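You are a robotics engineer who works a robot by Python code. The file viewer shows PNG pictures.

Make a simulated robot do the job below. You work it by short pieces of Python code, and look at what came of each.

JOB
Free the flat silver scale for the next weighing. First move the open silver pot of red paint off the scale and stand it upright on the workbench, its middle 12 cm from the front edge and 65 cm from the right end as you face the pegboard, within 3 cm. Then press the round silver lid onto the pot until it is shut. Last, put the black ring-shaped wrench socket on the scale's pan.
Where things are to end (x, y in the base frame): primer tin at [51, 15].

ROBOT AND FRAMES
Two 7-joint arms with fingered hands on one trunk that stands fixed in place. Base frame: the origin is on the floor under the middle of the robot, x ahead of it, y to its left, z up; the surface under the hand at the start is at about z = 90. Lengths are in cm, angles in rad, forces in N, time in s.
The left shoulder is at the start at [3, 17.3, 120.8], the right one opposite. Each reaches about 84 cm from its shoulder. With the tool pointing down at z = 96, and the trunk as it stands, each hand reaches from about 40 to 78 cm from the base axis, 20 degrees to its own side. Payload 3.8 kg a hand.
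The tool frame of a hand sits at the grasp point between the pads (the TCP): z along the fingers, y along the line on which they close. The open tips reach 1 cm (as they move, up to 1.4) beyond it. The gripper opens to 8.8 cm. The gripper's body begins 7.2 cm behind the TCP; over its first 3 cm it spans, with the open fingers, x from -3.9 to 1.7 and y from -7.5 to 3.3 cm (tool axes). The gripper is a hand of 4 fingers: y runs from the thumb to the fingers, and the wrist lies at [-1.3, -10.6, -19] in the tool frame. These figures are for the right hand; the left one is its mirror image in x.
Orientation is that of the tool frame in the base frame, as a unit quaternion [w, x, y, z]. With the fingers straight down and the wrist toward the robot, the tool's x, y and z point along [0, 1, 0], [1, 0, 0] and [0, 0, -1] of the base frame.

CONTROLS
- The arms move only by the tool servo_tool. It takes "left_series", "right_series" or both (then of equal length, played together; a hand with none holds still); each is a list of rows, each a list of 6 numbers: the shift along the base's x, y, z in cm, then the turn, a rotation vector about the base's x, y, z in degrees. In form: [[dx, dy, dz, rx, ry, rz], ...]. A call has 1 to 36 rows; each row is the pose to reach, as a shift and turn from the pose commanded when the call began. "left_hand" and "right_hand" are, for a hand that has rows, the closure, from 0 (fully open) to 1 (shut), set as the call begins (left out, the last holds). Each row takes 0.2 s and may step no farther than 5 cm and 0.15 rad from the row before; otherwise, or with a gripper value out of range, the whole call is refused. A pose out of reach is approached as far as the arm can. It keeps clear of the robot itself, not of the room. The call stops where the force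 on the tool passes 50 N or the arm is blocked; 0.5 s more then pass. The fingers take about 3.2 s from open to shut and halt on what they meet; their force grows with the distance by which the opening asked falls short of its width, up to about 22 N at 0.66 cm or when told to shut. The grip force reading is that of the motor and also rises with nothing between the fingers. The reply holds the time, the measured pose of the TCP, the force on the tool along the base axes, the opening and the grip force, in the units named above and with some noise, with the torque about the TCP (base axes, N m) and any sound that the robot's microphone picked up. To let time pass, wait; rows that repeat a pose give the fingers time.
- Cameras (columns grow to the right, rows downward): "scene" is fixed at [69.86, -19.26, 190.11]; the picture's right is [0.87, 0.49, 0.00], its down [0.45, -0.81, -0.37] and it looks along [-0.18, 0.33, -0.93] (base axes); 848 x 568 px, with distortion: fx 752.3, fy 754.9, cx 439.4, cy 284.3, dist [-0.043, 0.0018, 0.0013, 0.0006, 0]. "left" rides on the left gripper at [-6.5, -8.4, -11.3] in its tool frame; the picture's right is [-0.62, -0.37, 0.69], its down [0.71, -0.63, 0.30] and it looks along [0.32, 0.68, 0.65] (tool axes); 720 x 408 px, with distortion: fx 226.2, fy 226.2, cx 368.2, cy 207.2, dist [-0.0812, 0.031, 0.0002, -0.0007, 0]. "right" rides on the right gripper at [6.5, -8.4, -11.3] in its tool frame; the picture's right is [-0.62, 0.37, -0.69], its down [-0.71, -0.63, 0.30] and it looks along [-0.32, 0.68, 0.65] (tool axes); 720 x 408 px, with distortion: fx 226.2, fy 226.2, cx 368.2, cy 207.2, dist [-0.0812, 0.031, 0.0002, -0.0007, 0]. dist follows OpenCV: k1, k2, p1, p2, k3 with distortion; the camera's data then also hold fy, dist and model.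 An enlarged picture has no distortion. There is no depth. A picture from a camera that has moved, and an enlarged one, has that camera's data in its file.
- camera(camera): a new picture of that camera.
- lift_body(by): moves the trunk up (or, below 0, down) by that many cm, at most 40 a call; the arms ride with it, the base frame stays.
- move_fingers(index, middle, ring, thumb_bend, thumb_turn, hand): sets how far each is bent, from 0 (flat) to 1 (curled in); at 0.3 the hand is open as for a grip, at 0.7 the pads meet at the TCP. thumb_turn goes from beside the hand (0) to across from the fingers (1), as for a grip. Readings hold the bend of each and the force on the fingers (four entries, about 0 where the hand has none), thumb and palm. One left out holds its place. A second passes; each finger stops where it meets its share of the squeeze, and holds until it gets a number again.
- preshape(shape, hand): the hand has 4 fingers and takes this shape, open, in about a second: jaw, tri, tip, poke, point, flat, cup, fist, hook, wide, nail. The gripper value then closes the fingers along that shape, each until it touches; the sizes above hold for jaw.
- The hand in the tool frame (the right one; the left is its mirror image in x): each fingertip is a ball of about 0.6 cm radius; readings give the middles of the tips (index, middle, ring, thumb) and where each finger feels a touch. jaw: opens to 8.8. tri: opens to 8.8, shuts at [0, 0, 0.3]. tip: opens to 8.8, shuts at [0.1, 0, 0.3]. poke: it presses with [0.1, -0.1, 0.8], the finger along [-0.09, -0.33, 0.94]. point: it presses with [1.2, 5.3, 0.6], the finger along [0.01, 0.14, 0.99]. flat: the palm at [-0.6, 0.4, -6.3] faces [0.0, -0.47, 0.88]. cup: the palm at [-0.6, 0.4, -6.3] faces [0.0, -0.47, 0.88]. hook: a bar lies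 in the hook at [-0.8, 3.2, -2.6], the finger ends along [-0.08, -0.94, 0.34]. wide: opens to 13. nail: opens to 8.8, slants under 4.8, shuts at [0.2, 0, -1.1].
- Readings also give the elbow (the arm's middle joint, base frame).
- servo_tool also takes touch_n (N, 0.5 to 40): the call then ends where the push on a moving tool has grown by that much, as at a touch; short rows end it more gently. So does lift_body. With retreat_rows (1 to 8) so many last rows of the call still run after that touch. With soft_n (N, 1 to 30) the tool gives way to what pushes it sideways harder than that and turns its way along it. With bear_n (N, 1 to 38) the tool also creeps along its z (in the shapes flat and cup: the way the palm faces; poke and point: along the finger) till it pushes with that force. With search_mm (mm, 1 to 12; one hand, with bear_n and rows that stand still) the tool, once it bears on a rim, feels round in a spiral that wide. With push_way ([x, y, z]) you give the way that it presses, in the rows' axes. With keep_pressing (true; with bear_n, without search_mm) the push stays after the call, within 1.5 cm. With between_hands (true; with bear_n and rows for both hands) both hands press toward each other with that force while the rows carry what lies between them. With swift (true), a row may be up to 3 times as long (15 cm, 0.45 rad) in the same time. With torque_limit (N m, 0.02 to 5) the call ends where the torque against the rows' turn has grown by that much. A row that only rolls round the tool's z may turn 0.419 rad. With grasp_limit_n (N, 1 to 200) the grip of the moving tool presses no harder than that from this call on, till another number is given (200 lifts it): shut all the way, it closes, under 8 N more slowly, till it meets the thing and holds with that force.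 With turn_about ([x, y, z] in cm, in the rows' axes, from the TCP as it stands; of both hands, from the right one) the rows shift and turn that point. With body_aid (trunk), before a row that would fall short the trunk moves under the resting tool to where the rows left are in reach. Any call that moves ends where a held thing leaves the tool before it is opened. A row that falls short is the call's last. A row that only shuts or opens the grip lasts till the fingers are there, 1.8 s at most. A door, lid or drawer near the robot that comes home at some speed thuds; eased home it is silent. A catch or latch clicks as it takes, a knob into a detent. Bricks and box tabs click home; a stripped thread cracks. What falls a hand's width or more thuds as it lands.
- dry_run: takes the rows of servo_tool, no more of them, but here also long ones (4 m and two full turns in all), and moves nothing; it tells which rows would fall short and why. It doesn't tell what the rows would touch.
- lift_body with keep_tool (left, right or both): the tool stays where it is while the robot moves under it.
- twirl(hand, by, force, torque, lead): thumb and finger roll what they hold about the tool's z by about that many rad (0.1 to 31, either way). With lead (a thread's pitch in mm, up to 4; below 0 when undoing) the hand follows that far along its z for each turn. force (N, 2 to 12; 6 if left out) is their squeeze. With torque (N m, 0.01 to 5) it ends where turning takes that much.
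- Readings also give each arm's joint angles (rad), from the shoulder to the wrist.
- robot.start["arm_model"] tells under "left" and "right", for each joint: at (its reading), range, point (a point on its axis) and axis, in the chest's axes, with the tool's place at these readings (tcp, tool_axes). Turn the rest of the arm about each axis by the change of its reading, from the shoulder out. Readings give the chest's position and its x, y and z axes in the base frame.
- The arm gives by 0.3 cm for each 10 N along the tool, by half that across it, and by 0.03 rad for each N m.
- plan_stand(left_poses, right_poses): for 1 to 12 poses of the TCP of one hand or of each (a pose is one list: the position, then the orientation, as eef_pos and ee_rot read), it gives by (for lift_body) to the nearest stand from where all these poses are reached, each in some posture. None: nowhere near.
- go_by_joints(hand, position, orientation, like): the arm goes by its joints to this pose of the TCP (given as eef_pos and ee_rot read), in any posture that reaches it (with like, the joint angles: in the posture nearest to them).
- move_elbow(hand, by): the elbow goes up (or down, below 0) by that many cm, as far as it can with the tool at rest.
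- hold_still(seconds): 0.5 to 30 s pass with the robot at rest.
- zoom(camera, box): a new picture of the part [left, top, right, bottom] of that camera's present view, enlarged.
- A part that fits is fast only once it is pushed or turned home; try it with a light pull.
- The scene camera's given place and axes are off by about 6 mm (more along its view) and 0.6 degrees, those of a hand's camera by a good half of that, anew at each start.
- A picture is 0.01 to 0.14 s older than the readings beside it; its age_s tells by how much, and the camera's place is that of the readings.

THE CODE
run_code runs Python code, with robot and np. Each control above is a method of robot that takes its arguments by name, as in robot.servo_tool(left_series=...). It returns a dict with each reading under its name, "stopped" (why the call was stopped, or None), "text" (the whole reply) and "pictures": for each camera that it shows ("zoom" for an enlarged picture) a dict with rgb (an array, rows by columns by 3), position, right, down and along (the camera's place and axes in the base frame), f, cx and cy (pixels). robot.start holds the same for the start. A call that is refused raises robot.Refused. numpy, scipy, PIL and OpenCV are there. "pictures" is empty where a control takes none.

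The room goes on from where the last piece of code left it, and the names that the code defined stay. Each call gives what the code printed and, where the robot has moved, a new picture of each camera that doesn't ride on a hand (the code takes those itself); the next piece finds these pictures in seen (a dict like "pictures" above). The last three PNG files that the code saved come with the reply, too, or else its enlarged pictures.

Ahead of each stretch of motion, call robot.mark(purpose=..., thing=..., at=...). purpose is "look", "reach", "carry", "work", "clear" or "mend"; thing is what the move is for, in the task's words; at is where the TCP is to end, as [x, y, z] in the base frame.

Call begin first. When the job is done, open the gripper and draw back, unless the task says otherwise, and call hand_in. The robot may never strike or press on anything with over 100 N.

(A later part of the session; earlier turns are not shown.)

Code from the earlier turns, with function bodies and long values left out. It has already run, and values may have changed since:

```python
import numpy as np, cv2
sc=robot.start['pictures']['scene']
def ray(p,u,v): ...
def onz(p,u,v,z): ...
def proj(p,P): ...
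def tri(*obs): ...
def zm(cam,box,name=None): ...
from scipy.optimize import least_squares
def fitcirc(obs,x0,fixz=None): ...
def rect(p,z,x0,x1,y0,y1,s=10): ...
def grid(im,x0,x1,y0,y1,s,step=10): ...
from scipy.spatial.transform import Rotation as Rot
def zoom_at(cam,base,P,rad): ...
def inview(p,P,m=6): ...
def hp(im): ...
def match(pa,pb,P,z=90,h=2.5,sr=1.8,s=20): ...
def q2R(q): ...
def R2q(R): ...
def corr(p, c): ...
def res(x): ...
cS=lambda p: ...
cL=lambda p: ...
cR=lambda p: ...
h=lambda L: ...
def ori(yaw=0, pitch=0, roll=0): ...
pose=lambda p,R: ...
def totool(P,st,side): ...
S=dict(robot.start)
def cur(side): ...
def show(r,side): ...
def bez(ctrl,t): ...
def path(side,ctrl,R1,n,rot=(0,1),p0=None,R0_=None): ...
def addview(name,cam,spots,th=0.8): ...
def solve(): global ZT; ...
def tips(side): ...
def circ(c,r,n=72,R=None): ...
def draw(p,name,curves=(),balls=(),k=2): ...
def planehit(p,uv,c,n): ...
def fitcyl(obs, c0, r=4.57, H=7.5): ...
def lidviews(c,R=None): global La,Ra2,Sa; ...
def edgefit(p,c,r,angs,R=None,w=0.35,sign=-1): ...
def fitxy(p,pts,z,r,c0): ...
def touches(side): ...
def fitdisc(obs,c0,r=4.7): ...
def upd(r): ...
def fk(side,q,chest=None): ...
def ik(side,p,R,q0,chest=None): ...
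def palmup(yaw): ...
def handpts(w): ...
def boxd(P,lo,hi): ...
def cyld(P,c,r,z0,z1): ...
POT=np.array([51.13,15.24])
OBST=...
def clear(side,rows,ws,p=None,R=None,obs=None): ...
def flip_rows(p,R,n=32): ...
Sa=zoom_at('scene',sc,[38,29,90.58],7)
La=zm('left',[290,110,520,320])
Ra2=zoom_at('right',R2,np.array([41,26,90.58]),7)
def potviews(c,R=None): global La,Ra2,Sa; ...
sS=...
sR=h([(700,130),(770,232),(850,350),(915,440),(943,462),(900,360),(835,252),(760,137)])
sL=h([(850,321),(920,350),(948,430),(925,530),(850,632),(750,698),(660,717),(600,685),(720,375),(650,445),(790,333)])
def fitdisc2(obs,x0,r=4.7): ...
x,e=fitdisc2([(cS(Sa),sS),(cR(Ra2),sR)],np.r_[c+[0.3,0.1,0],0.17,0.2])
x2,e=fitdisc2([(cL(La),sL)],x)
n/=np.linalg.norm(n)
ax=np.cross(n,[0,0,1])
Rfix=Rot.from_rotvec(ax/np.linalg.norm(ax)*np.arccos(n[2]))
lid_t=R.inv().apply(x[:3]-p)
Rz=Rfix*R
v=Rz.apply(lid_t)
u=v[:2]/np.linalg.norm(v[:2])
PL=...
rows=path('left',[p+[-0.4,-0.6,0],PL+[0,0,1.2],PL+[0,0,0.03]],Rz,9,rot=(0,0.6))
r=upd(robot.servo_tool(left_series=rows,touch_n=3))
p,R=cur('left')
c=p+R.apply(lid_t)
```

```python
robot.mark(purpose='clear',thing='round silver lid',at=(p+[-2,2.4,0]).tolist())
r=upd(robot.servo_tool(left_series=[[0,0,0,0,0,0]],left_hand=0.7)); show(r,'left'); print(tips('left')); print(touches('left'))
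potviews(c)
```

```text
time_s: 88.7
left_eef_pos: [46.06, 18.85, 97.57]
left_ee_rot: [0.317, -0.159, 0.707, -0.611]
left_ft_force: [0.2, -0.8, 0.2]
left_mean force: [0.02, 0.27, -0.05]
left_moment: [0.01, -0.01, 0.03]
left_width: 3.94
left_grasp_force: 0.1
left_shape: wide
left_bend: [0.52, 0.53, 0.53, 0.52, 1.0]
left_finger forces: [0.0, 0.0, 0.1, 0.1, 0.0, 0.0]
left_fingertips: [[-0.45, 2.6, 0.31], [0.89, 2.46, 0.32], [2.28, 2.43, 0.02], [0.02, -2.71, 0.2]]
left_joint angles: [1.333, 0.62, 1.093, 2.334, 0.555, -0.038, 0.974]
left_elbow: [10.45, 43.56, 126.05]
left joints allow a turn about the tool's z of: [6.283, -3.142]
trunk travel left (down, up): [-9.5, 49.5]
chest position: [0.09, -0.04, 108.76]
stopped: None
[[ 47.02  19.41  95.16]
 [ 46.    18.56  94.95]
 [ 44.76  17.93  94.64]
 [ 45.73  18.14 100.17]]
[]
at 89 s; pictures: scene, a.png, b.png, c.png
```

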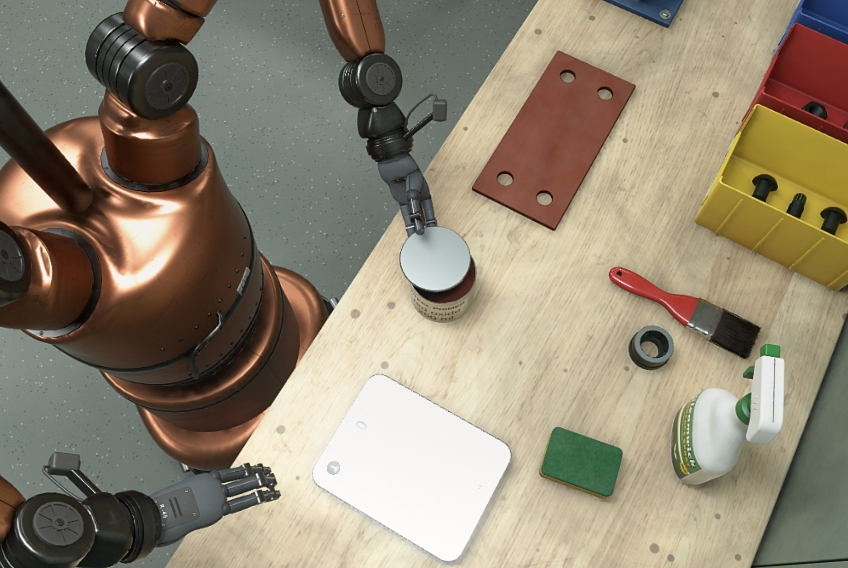

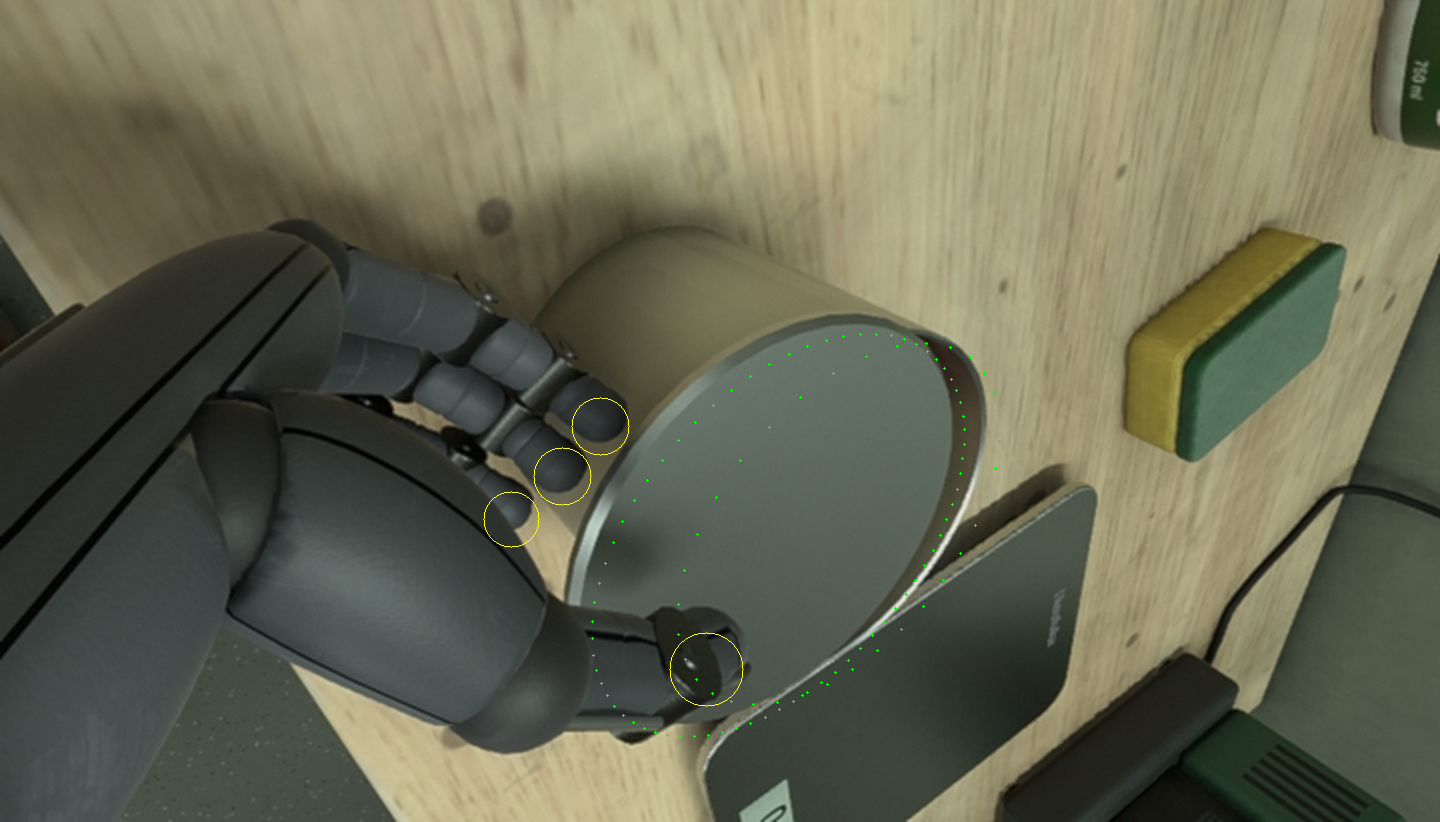

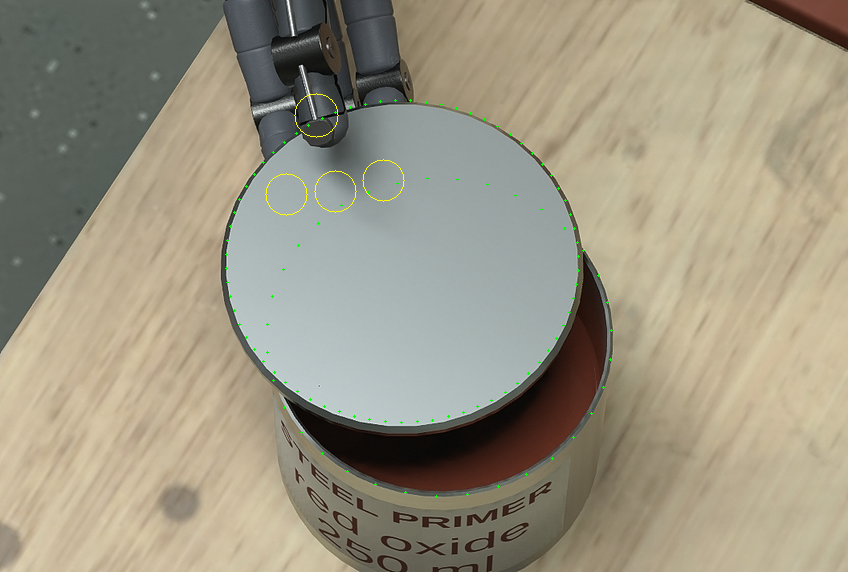

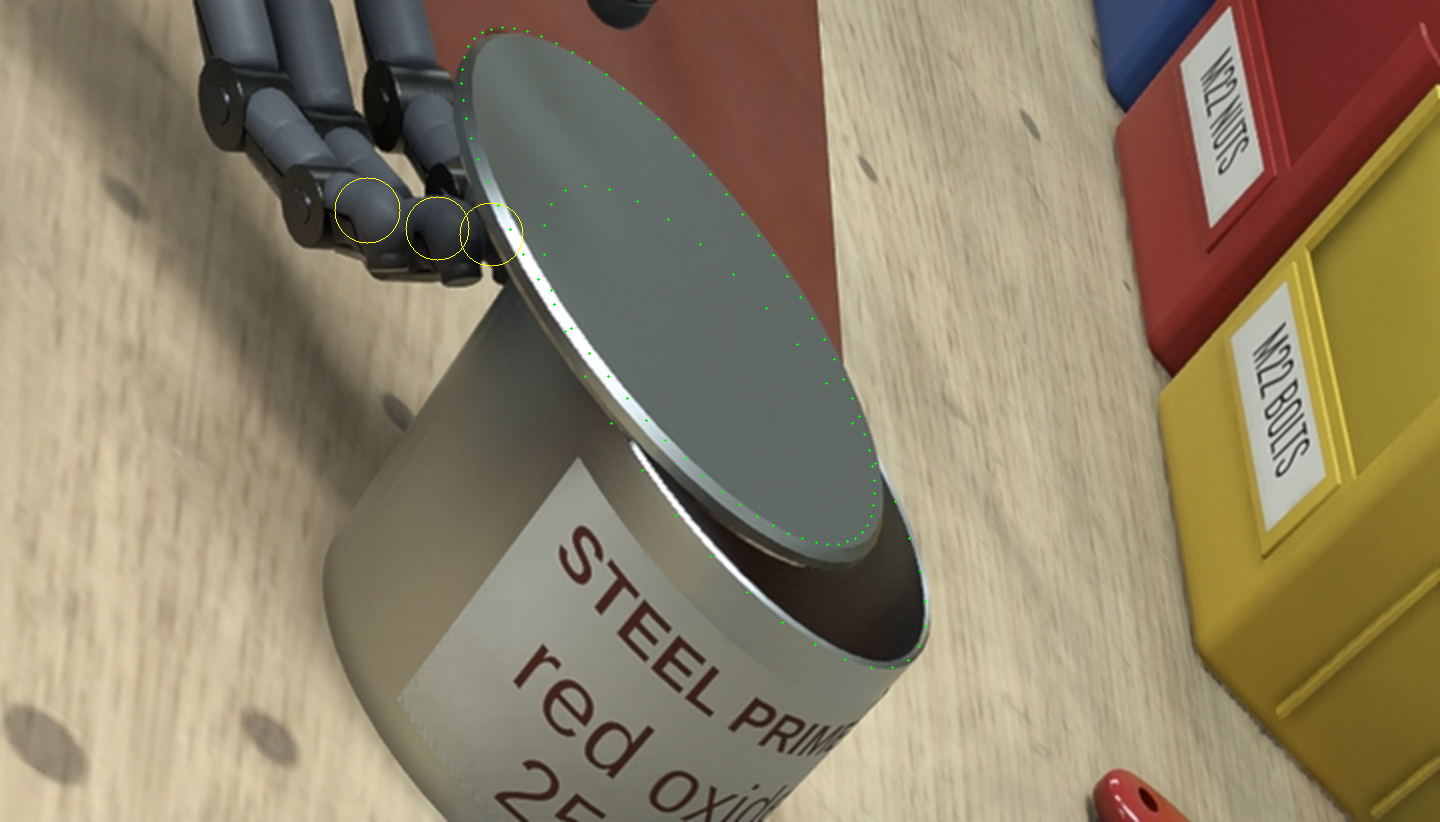

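```python
ZL=98.0
def lidpos(c0,angs=np.arange(-170,100,5),w=0.3):
    global Sa
    Sa=zoom_at('scene',sc,[*POT+[-0.5,0.5],98],5.2)
    pts=edgefit(cS(Sa),[*c0,ZL],4.7,angs,w=w); return fitxy(cS(Sa),pts,ZL,4.7,c0)
LID,e=lidpos([49.35,16.45]); print(LID,e,POT-LID)
u=(POT-LID)/np.linalg.norm(POT-LID); yaw=np.degrees(np.arctan2(u[1],u[0])); print(yaw)
Ru=palmup(yaw-2); mid=np.array([0.22,2.53,0.32]); U=np.r_[u,0]
C0=np.r_[LID-5.46*u,97.98]-Ru.apply(mid); print(C0)
p,R=cur('left')
rows=path('left',[p-3.2*U,p-4*U+[0,0,1],C0-1.6*U+[0,0,0.2],C0-0.3*U],Ru,9,rot=(0.1,0.8))
A=np.array(rows); A=np.vstack([A]+[A[-1]+np.r_[U*s_,0,0,0] for s_ in (0.25,0.6,0.95,1.3,1.6,1.75)])
print(robot.dry_run(left_series=A.tolist())['text'])
OBST['pot']=lambda P:cyld(P,POT,4.59,90,97.5)
print(clear('left',A,[3.9],obs={'lid':lambda P:cyld(P,LID,4.85,97.45,98)}))
```

```text
[49.32 16.41] 0.005 [ 1.81 -1.17]
-32.95302932661064
[ 44.6   19.75 100.51]
every row is in reach
left fingertips at the last pose, as now bent (base frame): [[46.3, 19.2, 98.0], [45.5, 18.0, 98.1], [44.4, 17.0, 98.1], [45.9, 18.8, 103.3]]
{'bench': [2.4, 2.4, 2.5, 2.7, 3.5, 4.5, 5.1, 5.3, 5.3, 5.3, 5.3, 5.3, 5.3, 5.3, 5.3], 'pot': [0.7, 1.2, 2.0, 3.0, 3.7, 3.6, 3.1, 2.7, 2.5, 2.2, 1.9, 1.6, 1.2, 0.9, 0.8], 'lid': [1.3, 1.4, 1.4, 1.6, 1.6, 1.3, 0.7, 0.2, 0.0, -0.2, -0.6, -0.9, -0.9, -0.9, -0.9]}
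at 89 s; pictures: scene, 368_zoom.png
```

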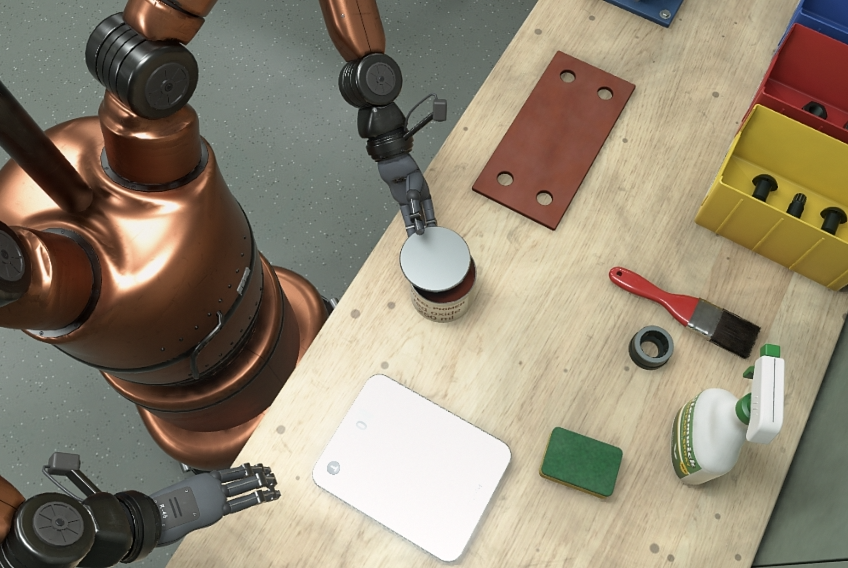

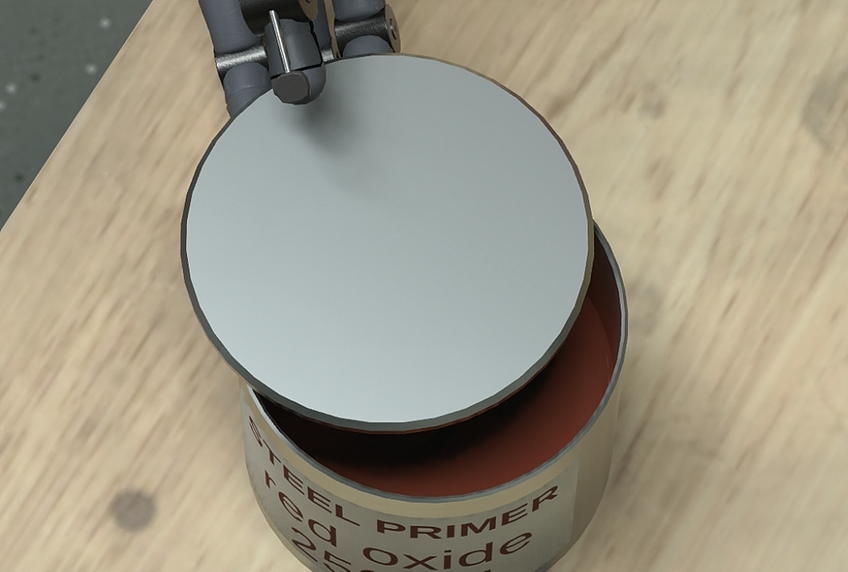

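```python
robot.mark(purpose='work',thing='round silver lid',at=(C0+2.15*U).tolist())
r=upd(robot.servo_tool(left_series=A.tolist(),grasp_limit_n=200)); show(r,'left'); print(tips('left'))
LID1,e=lidpos(LID+1.45*u,w=0.5); print(LID1,e,'moved',LID1-LID,'left',POT-LID1)
potviews([*LID1,98])
```

```text
time_s: 92.1
left_eef_pos: [45.78, 18.87, 100.55]
left_ee_rot: [0.329, -0.326, 0.628, -0.626]
left_ft_force: [-0.5, 0.7, 0.5]
left_moment: [-0.01, -0.01, -0.01]
left_width: 3.94
left_grasp_force: 0.0
left_shape: wide
left_bend: [0.53, 0.53, 0.53, 0.52, 1.0]
left_finger forces: [0.1, 0.1, 0.0, 0.0, 0.0, 0.1]
left_fingertips: [[-0.51, 2.51, 0.29], [0.89, 2.46, 0.32], [2.28, 2.43, 0.02], [0.02, -2.71, 0.2]]
left_joint angles: [1.443, 0.602, 1.286, 2.409, 0.77, -0.136, 1.192]
left_elbow: [8.99, 43.72, 126.89]
left joints allow a turn about the tool's z of: [0.524, -4.363]
trunk travel left (down, up): [-9.5, 49.5]
chest position: [0.09, -0.03, 108.76]
stopped: None
[[ 46.32  19.13  98.04]
 [ 45.54  17.97  98.09]
 [ 44.5   17.    98.11]
 [ 45.93  18.73 103.26]]
[50.63 15.45] 0.008 moved [ 1.31 -0.97] left [ 0.5  -0.21]
at 92 s; pictures: scene, a.png, b.png, c.png
```

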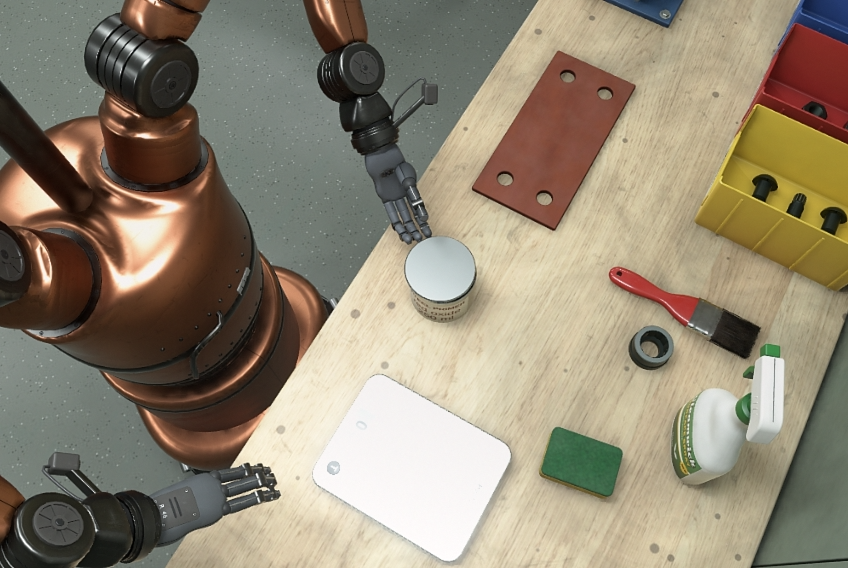

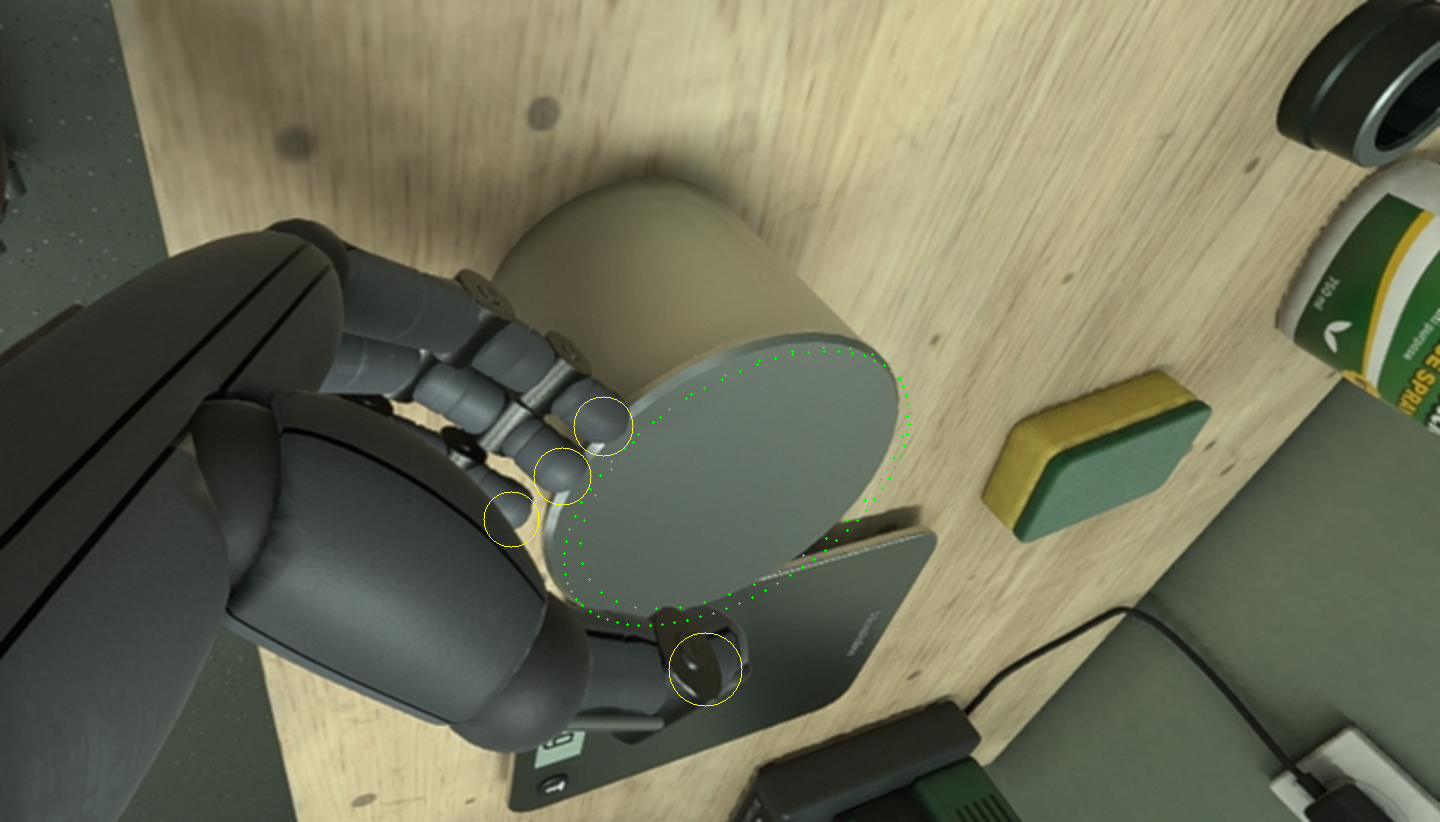

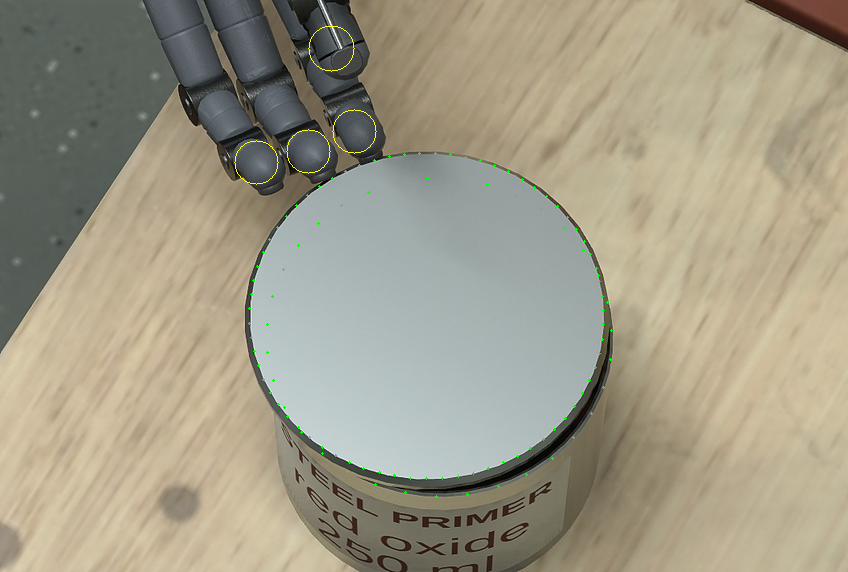

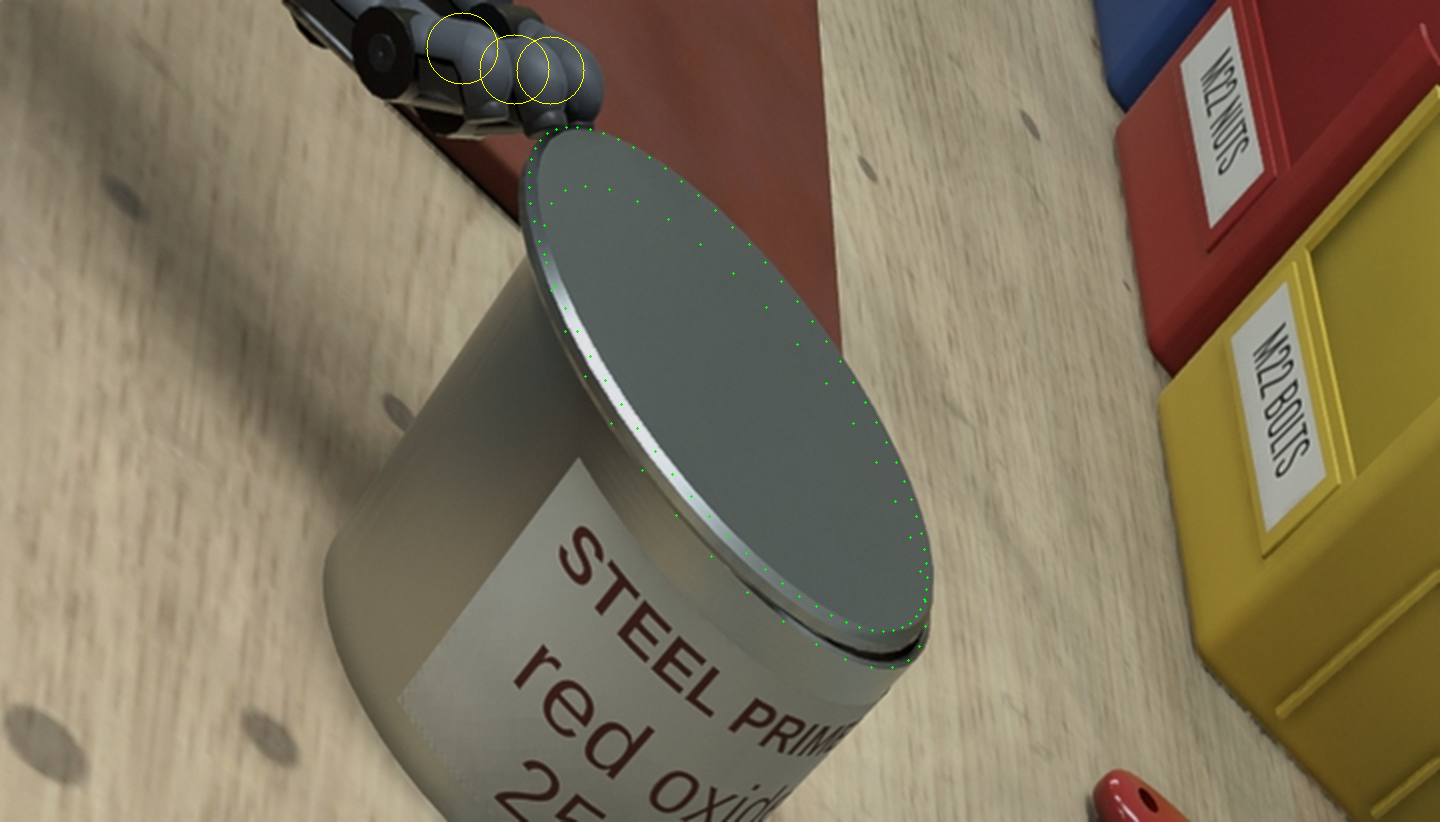

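```python
d=np.r_[POT-LID1,0]
r=upd(robot.servo_tool(left_series=[[*(d*s_),0,0,0] for s_ in (0.35,0.7,1.0)])); show(r,'left')
LID2,e=lidpos(POT,w=0.3); print(LID2,e,'left',POT-LID2)
potviews([*LID2,98])
```

```text
time_s: 93.2
left_eef_pos: [46.33, 18.79, 100.55]
left_ee_rot: [0.328, -0.327, 0.627, -0.626]
left_ft_force: [-0.3, -0.2, 0.1]
left_moment: [0.01, -0.01, 0.01]
left_width: 3.94
left_grasp_force: 0.1
left_shape: wide
left_bend: [0.53, 0.53, 0.53, 0.52, 1.0]
left_finger forces: [0.1, 0.1, 0.1, 0.1, 0.0, 0.0]
left_fingertips: [[-0.51, 2.51, 0.29], [0.89, 2.46, 0.32], [2.28, 2.43, 0.02], [0.02, -2.71, 0.2]]
left_joint angles: [1.414, 0.604, 1.269, 2.396, 0.775, -0.141, 1.194]
left_elbow: [9.49, 43.55, 127.01]
left joints allow a turn about the tool's z of: [0.524, -4.538]
trunk travel left (down, up): [-9.5, 49.5]
chest position: [0.09, -0.04, 108.76]
stopped: None
[51.09 15.2 ] 0.005 left [0.04 0.04]
at 93 s; pictures: scene, a.png, b.png, c.png
```

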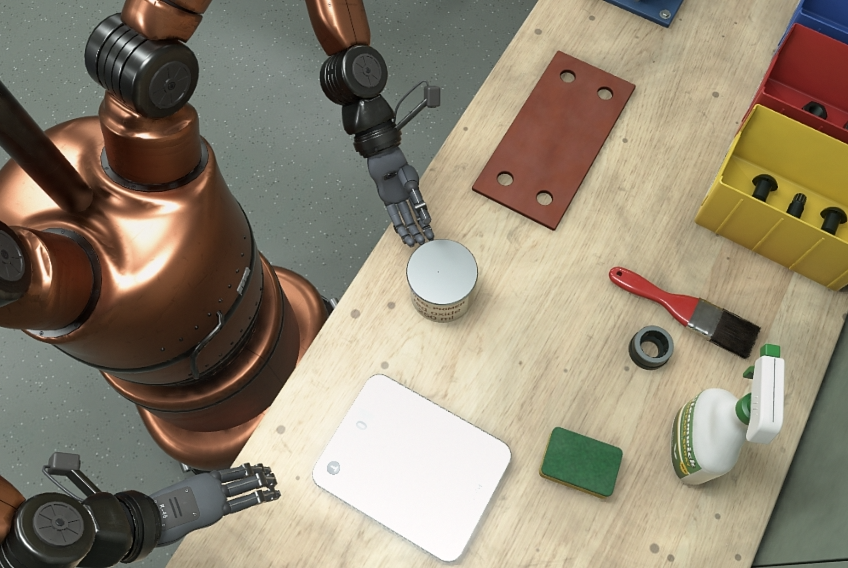

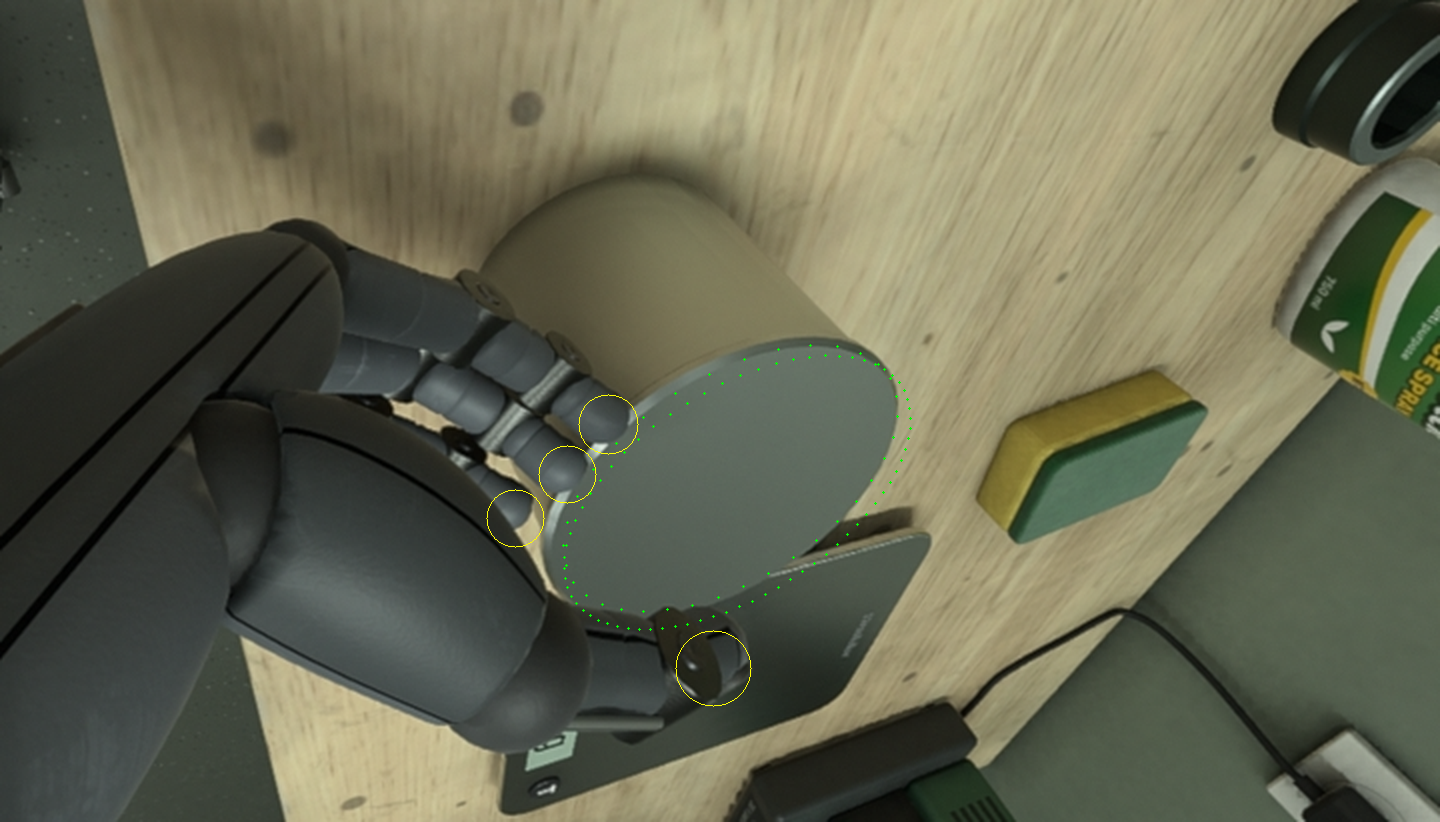

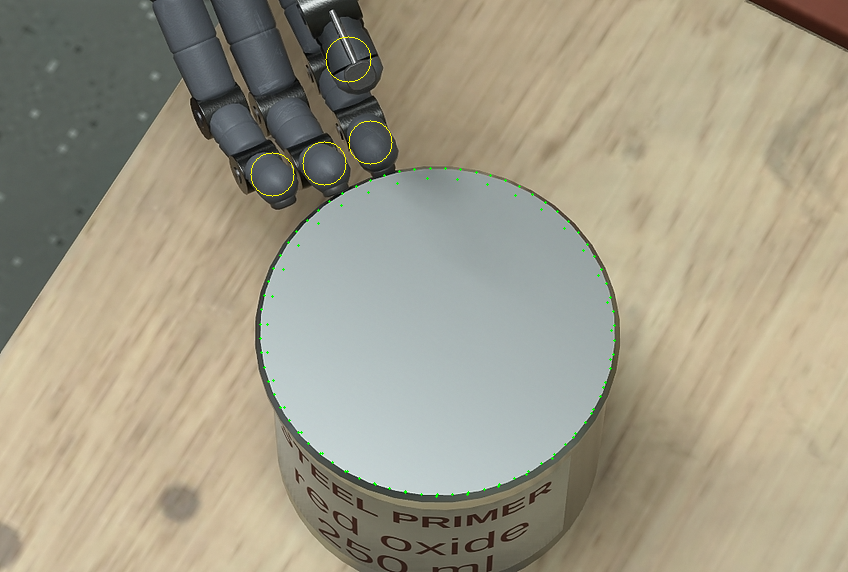

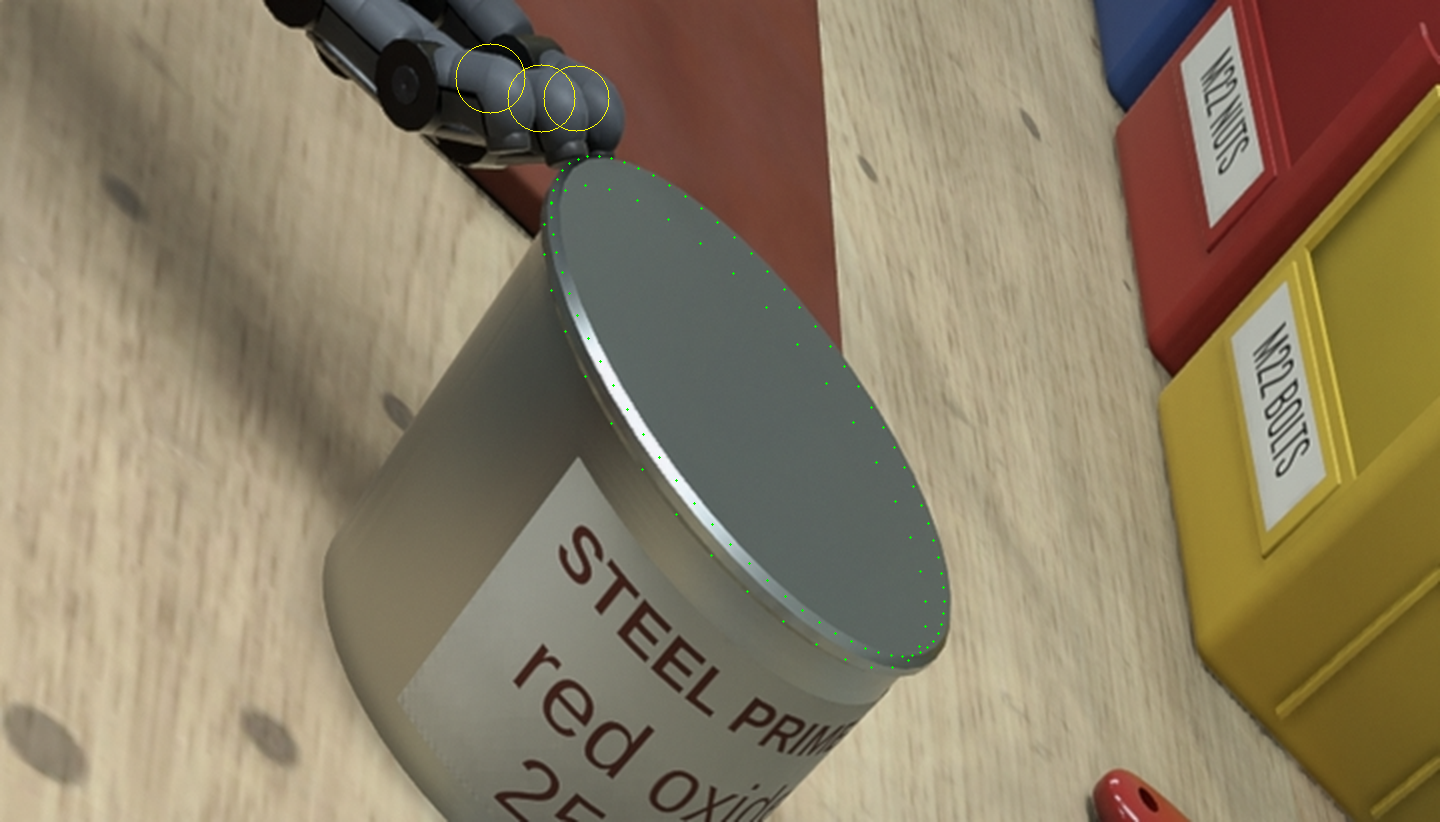

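```python
Rpre=zm('right',[322,10,380,75]); Spre=Sa
Rn=ori(55); PP=np.r_[POT,99.45]-Rn.apply([0.15,0.2,0])
p,R=cur('left')
n=28; rv=(Rn*R.inv()).as_rotvec(); rows=[]
ctrl=[p,p-4*U+[0,0,1],p-2*U+[0,0,5],PP+[-2,1.5,4.5],PP+[0,0,3.5],PP]
for i in range(1,n+1):
    t=i/n; s_=t-0.5*np.sin(2*np.pi*t)/(2*np.pi); v=np.clip((t-0.05)/0.87,0,1); v=0.5-0.5*np.cos(np.pi*v)
    rows.append([*(bez(ctrl,s_)-p),*np.degrees(rv*v)])
A=np.array(rows); print(np.linalg.norm(A[-1,3:]),np.linalg.norm(np.diff(A[:,3:],axis=0),axis=1).max())
cl=clear('left',A,[3.9,3.5,2.8,2,1.2,0.4,0],obs={'lid':lambda P:cyld(P,POT,4.85,97.45,98)}); print(cl)
d=robot.dry_run(left_series=A.tolist()); print(d['text'])
if d['text'].startswith('every') and min(cl['lid'][1:])>0:
    robot.mark(purpose='reach',thing='round silver lid',at=(PP-[0,0,0.5]).tolist())
    r=upd(robot.servo_tool(left_series=A.tolist(),left_hand=1.0)); show(r,'left'); print(tips('left'))
    print(lidpos(POT,angs=np.arange(-150,30,5)))
    potviews([*POT,98])
```

```text
120.03040577804151 7.734099311448735
{'bench': [5.4, 5.7, 6.0, 6.4, 6.9, 7.5, 8.1, 8.7, 9.3, 10.0, 10.7, 11.3, 11.6, 11.7, 11.7, 11.7, 11.6, 11.3, 11.0, 10.7, 10.4, 10.1, 9.8, 9.4, 9.1, 8.8, 8.5, 8.2], 'pot': [0.6, 1.1, 1.6, 2.2, 2.8, 3.4, 3.9, 4.2, 4.4, 4.6, 4.6, 4.6, 4.5, 4.4, 4.3, 4.2, 4.1, 3.8, 3.5, 3.2, 2.9, 2.6, 2.3, 1.9, 1.6, 1.3, 1.0, 0.7], 'lid': [0.3, 0.6, 1.1, 1.7, 2.3, 2.9, 3.3, 3.6, 3.8, 4.0, 4.1, 4.0, 4.0, 3.9, 3.8, 3.7, 3.6, 3.3, 3.0, 2.7, 2.4, 2.1, 1.8, 1.4, 1.1, 0.8, 0.5, 0.2]}
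every row is in reach
left fingertips at the last pose, as now bent (base frame): [[52.9, 16.7, 99.2], [51.8, 17.5, 99.2], [50.6, 18.3, 99.5], [49.5, 12.7, 99.3]]
time_s: 99.2
left_eef_pos: [51.08, 14.93, 99.47]
left_ee_rot: [-0.003, 0.3, 0.954, 0.001]
left_ft_force: [-0.3, -0.1, 0.3]
left_moment: [0.02, -0.01, 0.0]
left_width: 0.0
left_grasp_force: 3.6
left_shape: wide
left_bend: [0.7, 0.71, 0.71, 0.71, 1.0]
left_finger forces: [0.0, 0.0, 0.1, 0.0, 0.0, 0.1]
left_fingertips: [[-0.57, 0.42, 0.38], [0.99, 0.07, 0.35], [2.28, 0.26, -0.02], [0.12, -0.27, 0.21]]
left_joint angles: [-0.077, 0.593, 0.304, 1.829, -1.316, 1.185, 2.061]
left_elbow: [23.53, 23.51, 132.97]
left joints allow a turn about the tool's z of: [1.222, -2.094]
trunk travel left (down, up): [-9.5, 49.5]
chest position: [0.1, -0.05, 108.74]
stopped: None
[[51.79 14.95 99.09]
 [50.31 15.56 99.13]
 [49.36 16.45 99.5 ]
 [50.83 14.78 99.26]]
(array([51.1 , 15.19]), np.float64(0.006))
at 99 s; pictures: scene, a.png, b.png, c.png
```

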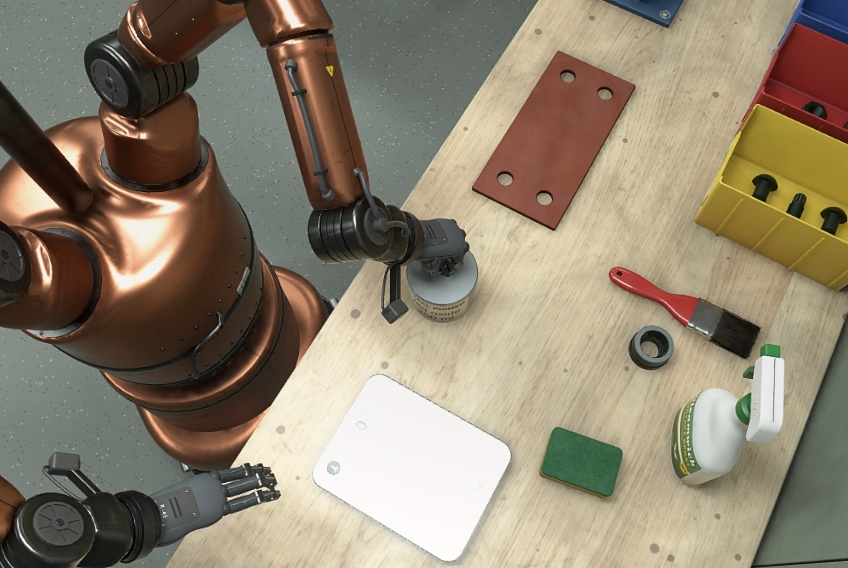

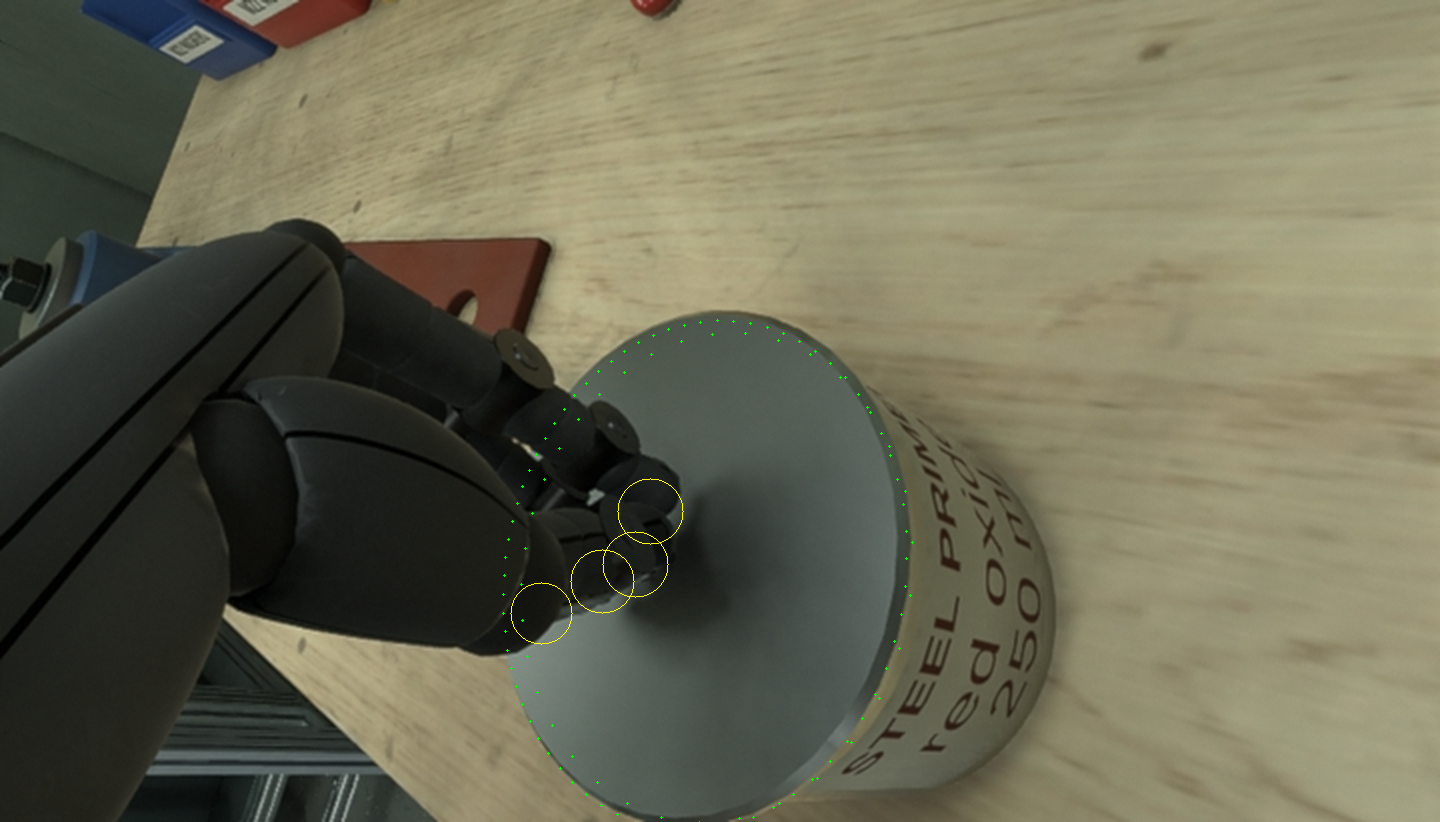

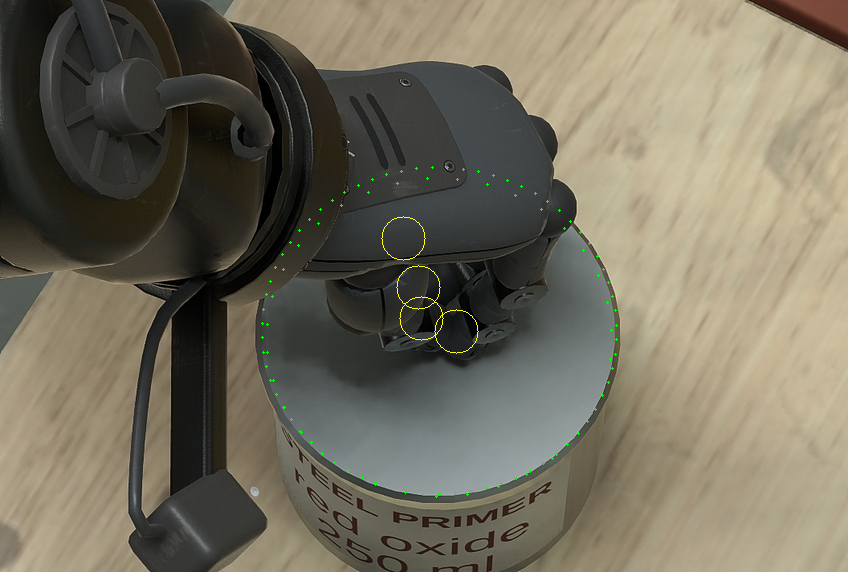

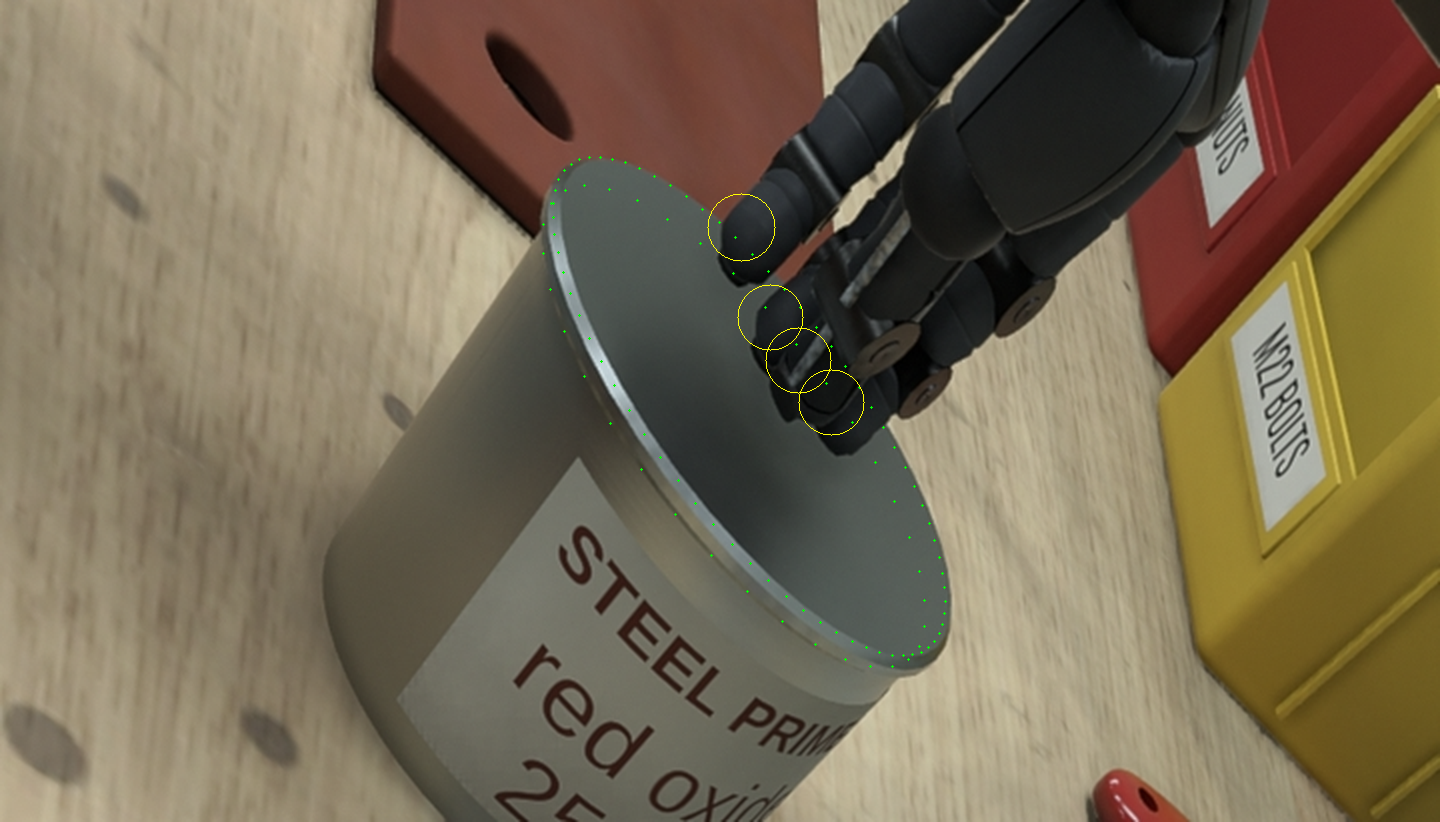

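```python
robot.mark(purpose='work',thing='round silver lid',at=[51.08,14.93,98.7])
r=upd(robot.servo_tool(left_series=[[0,0,0,0,0,0]]*6,bear_n=18,push_way=[0,0,-1])); print(r['text']); print(tips('left')); print(touches('left'))
print(lidpos(POT,angs=np.arange(-130,20,5)))
potviews([*POT,98])
```

```text
time_s: 100.7
left_eef_pos: [51.14, 15.11, 98.97]
left_ee_rot: [0.002, 0.297, 0.955, 0.005]
left_ft_force: [1.0, 4.7, 17.6]
left_mean force: [0.79, 1.87, 13.38]
left_moment: [0.01, -0.12, 0.07]
left_width: 0.0
left_grasp_force: 19.4
left_shape: wide
left_bend: [0.71, 0.72, 0.71, 0.74, 1.0]
left_finger forces: [0.0, 0.0, 0.0, 0.1, 0.1, 0.0]
left_fingertips: [[-0.45, 0.25, 0.37], [0.79, 0.12, 0.35], [2.28, 0.26, -0.02], [0.11, 0.01, -0.03]]
left_joint angles: [-0.077, 0.602, 0.293, 1.838, -1.337, 1.175, 2.089]
left_elbow: [23.91, 23.31, 132.7]
right_eef_pos: [43.76, -24.12, 104.98]
right_ee_rot: [0.002, 0.3, 0.954, 0.002]
right_ft_force: [0.7, -1.3, -0.8]
right_mean force: [-0.09, 0.04, -0.26]
right_moment: [0.06, 0.05, 0.01]
right_width: 12.08
right_grasp_force: 0.1
right_shape: wide
right_bend: [0.18, 0.19, 0.17, 0.0, 1.0]
right_finger forces: [0.1, 0.0, 0.0, 0.0, 0.0, 0.0]
right_fingertips: [[0.45, 6.53, -0.88], [-0.88, 6.57, -0.71], [-2.34, 6.59, -0.99], [-0.02, -6.63, -0.89]]
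right_joint angles: [0.726, 0.208, 0.517, 1.888, 0.244, 0.78, -1.412]
right_elbow: [11.45, -32.7, 136.13]
left joints allow a turn about the tool's z of: [1.222, -2.269]
trunk travel left (down, up): [-9.5, 49.5]
chest position: [-0.09, -0.01, 108.76]
chest axes: [[1.0, 0.0003, 0.0009], [-0.0003, 1.0, 0.0001], [-0.0009, -0.0001, 1.0]]
heard: snap
[[51.65 15.06 98.6 ]
 [50.56 15.66 98.62]
 [49.41 16.62 98.99]
 [51.05 15.18 99.  ]]
[]
(array([51.07, 15.21]), np.float64(0.008))
at 101 s; pictures: scene, a.png, b.png, c.png
```

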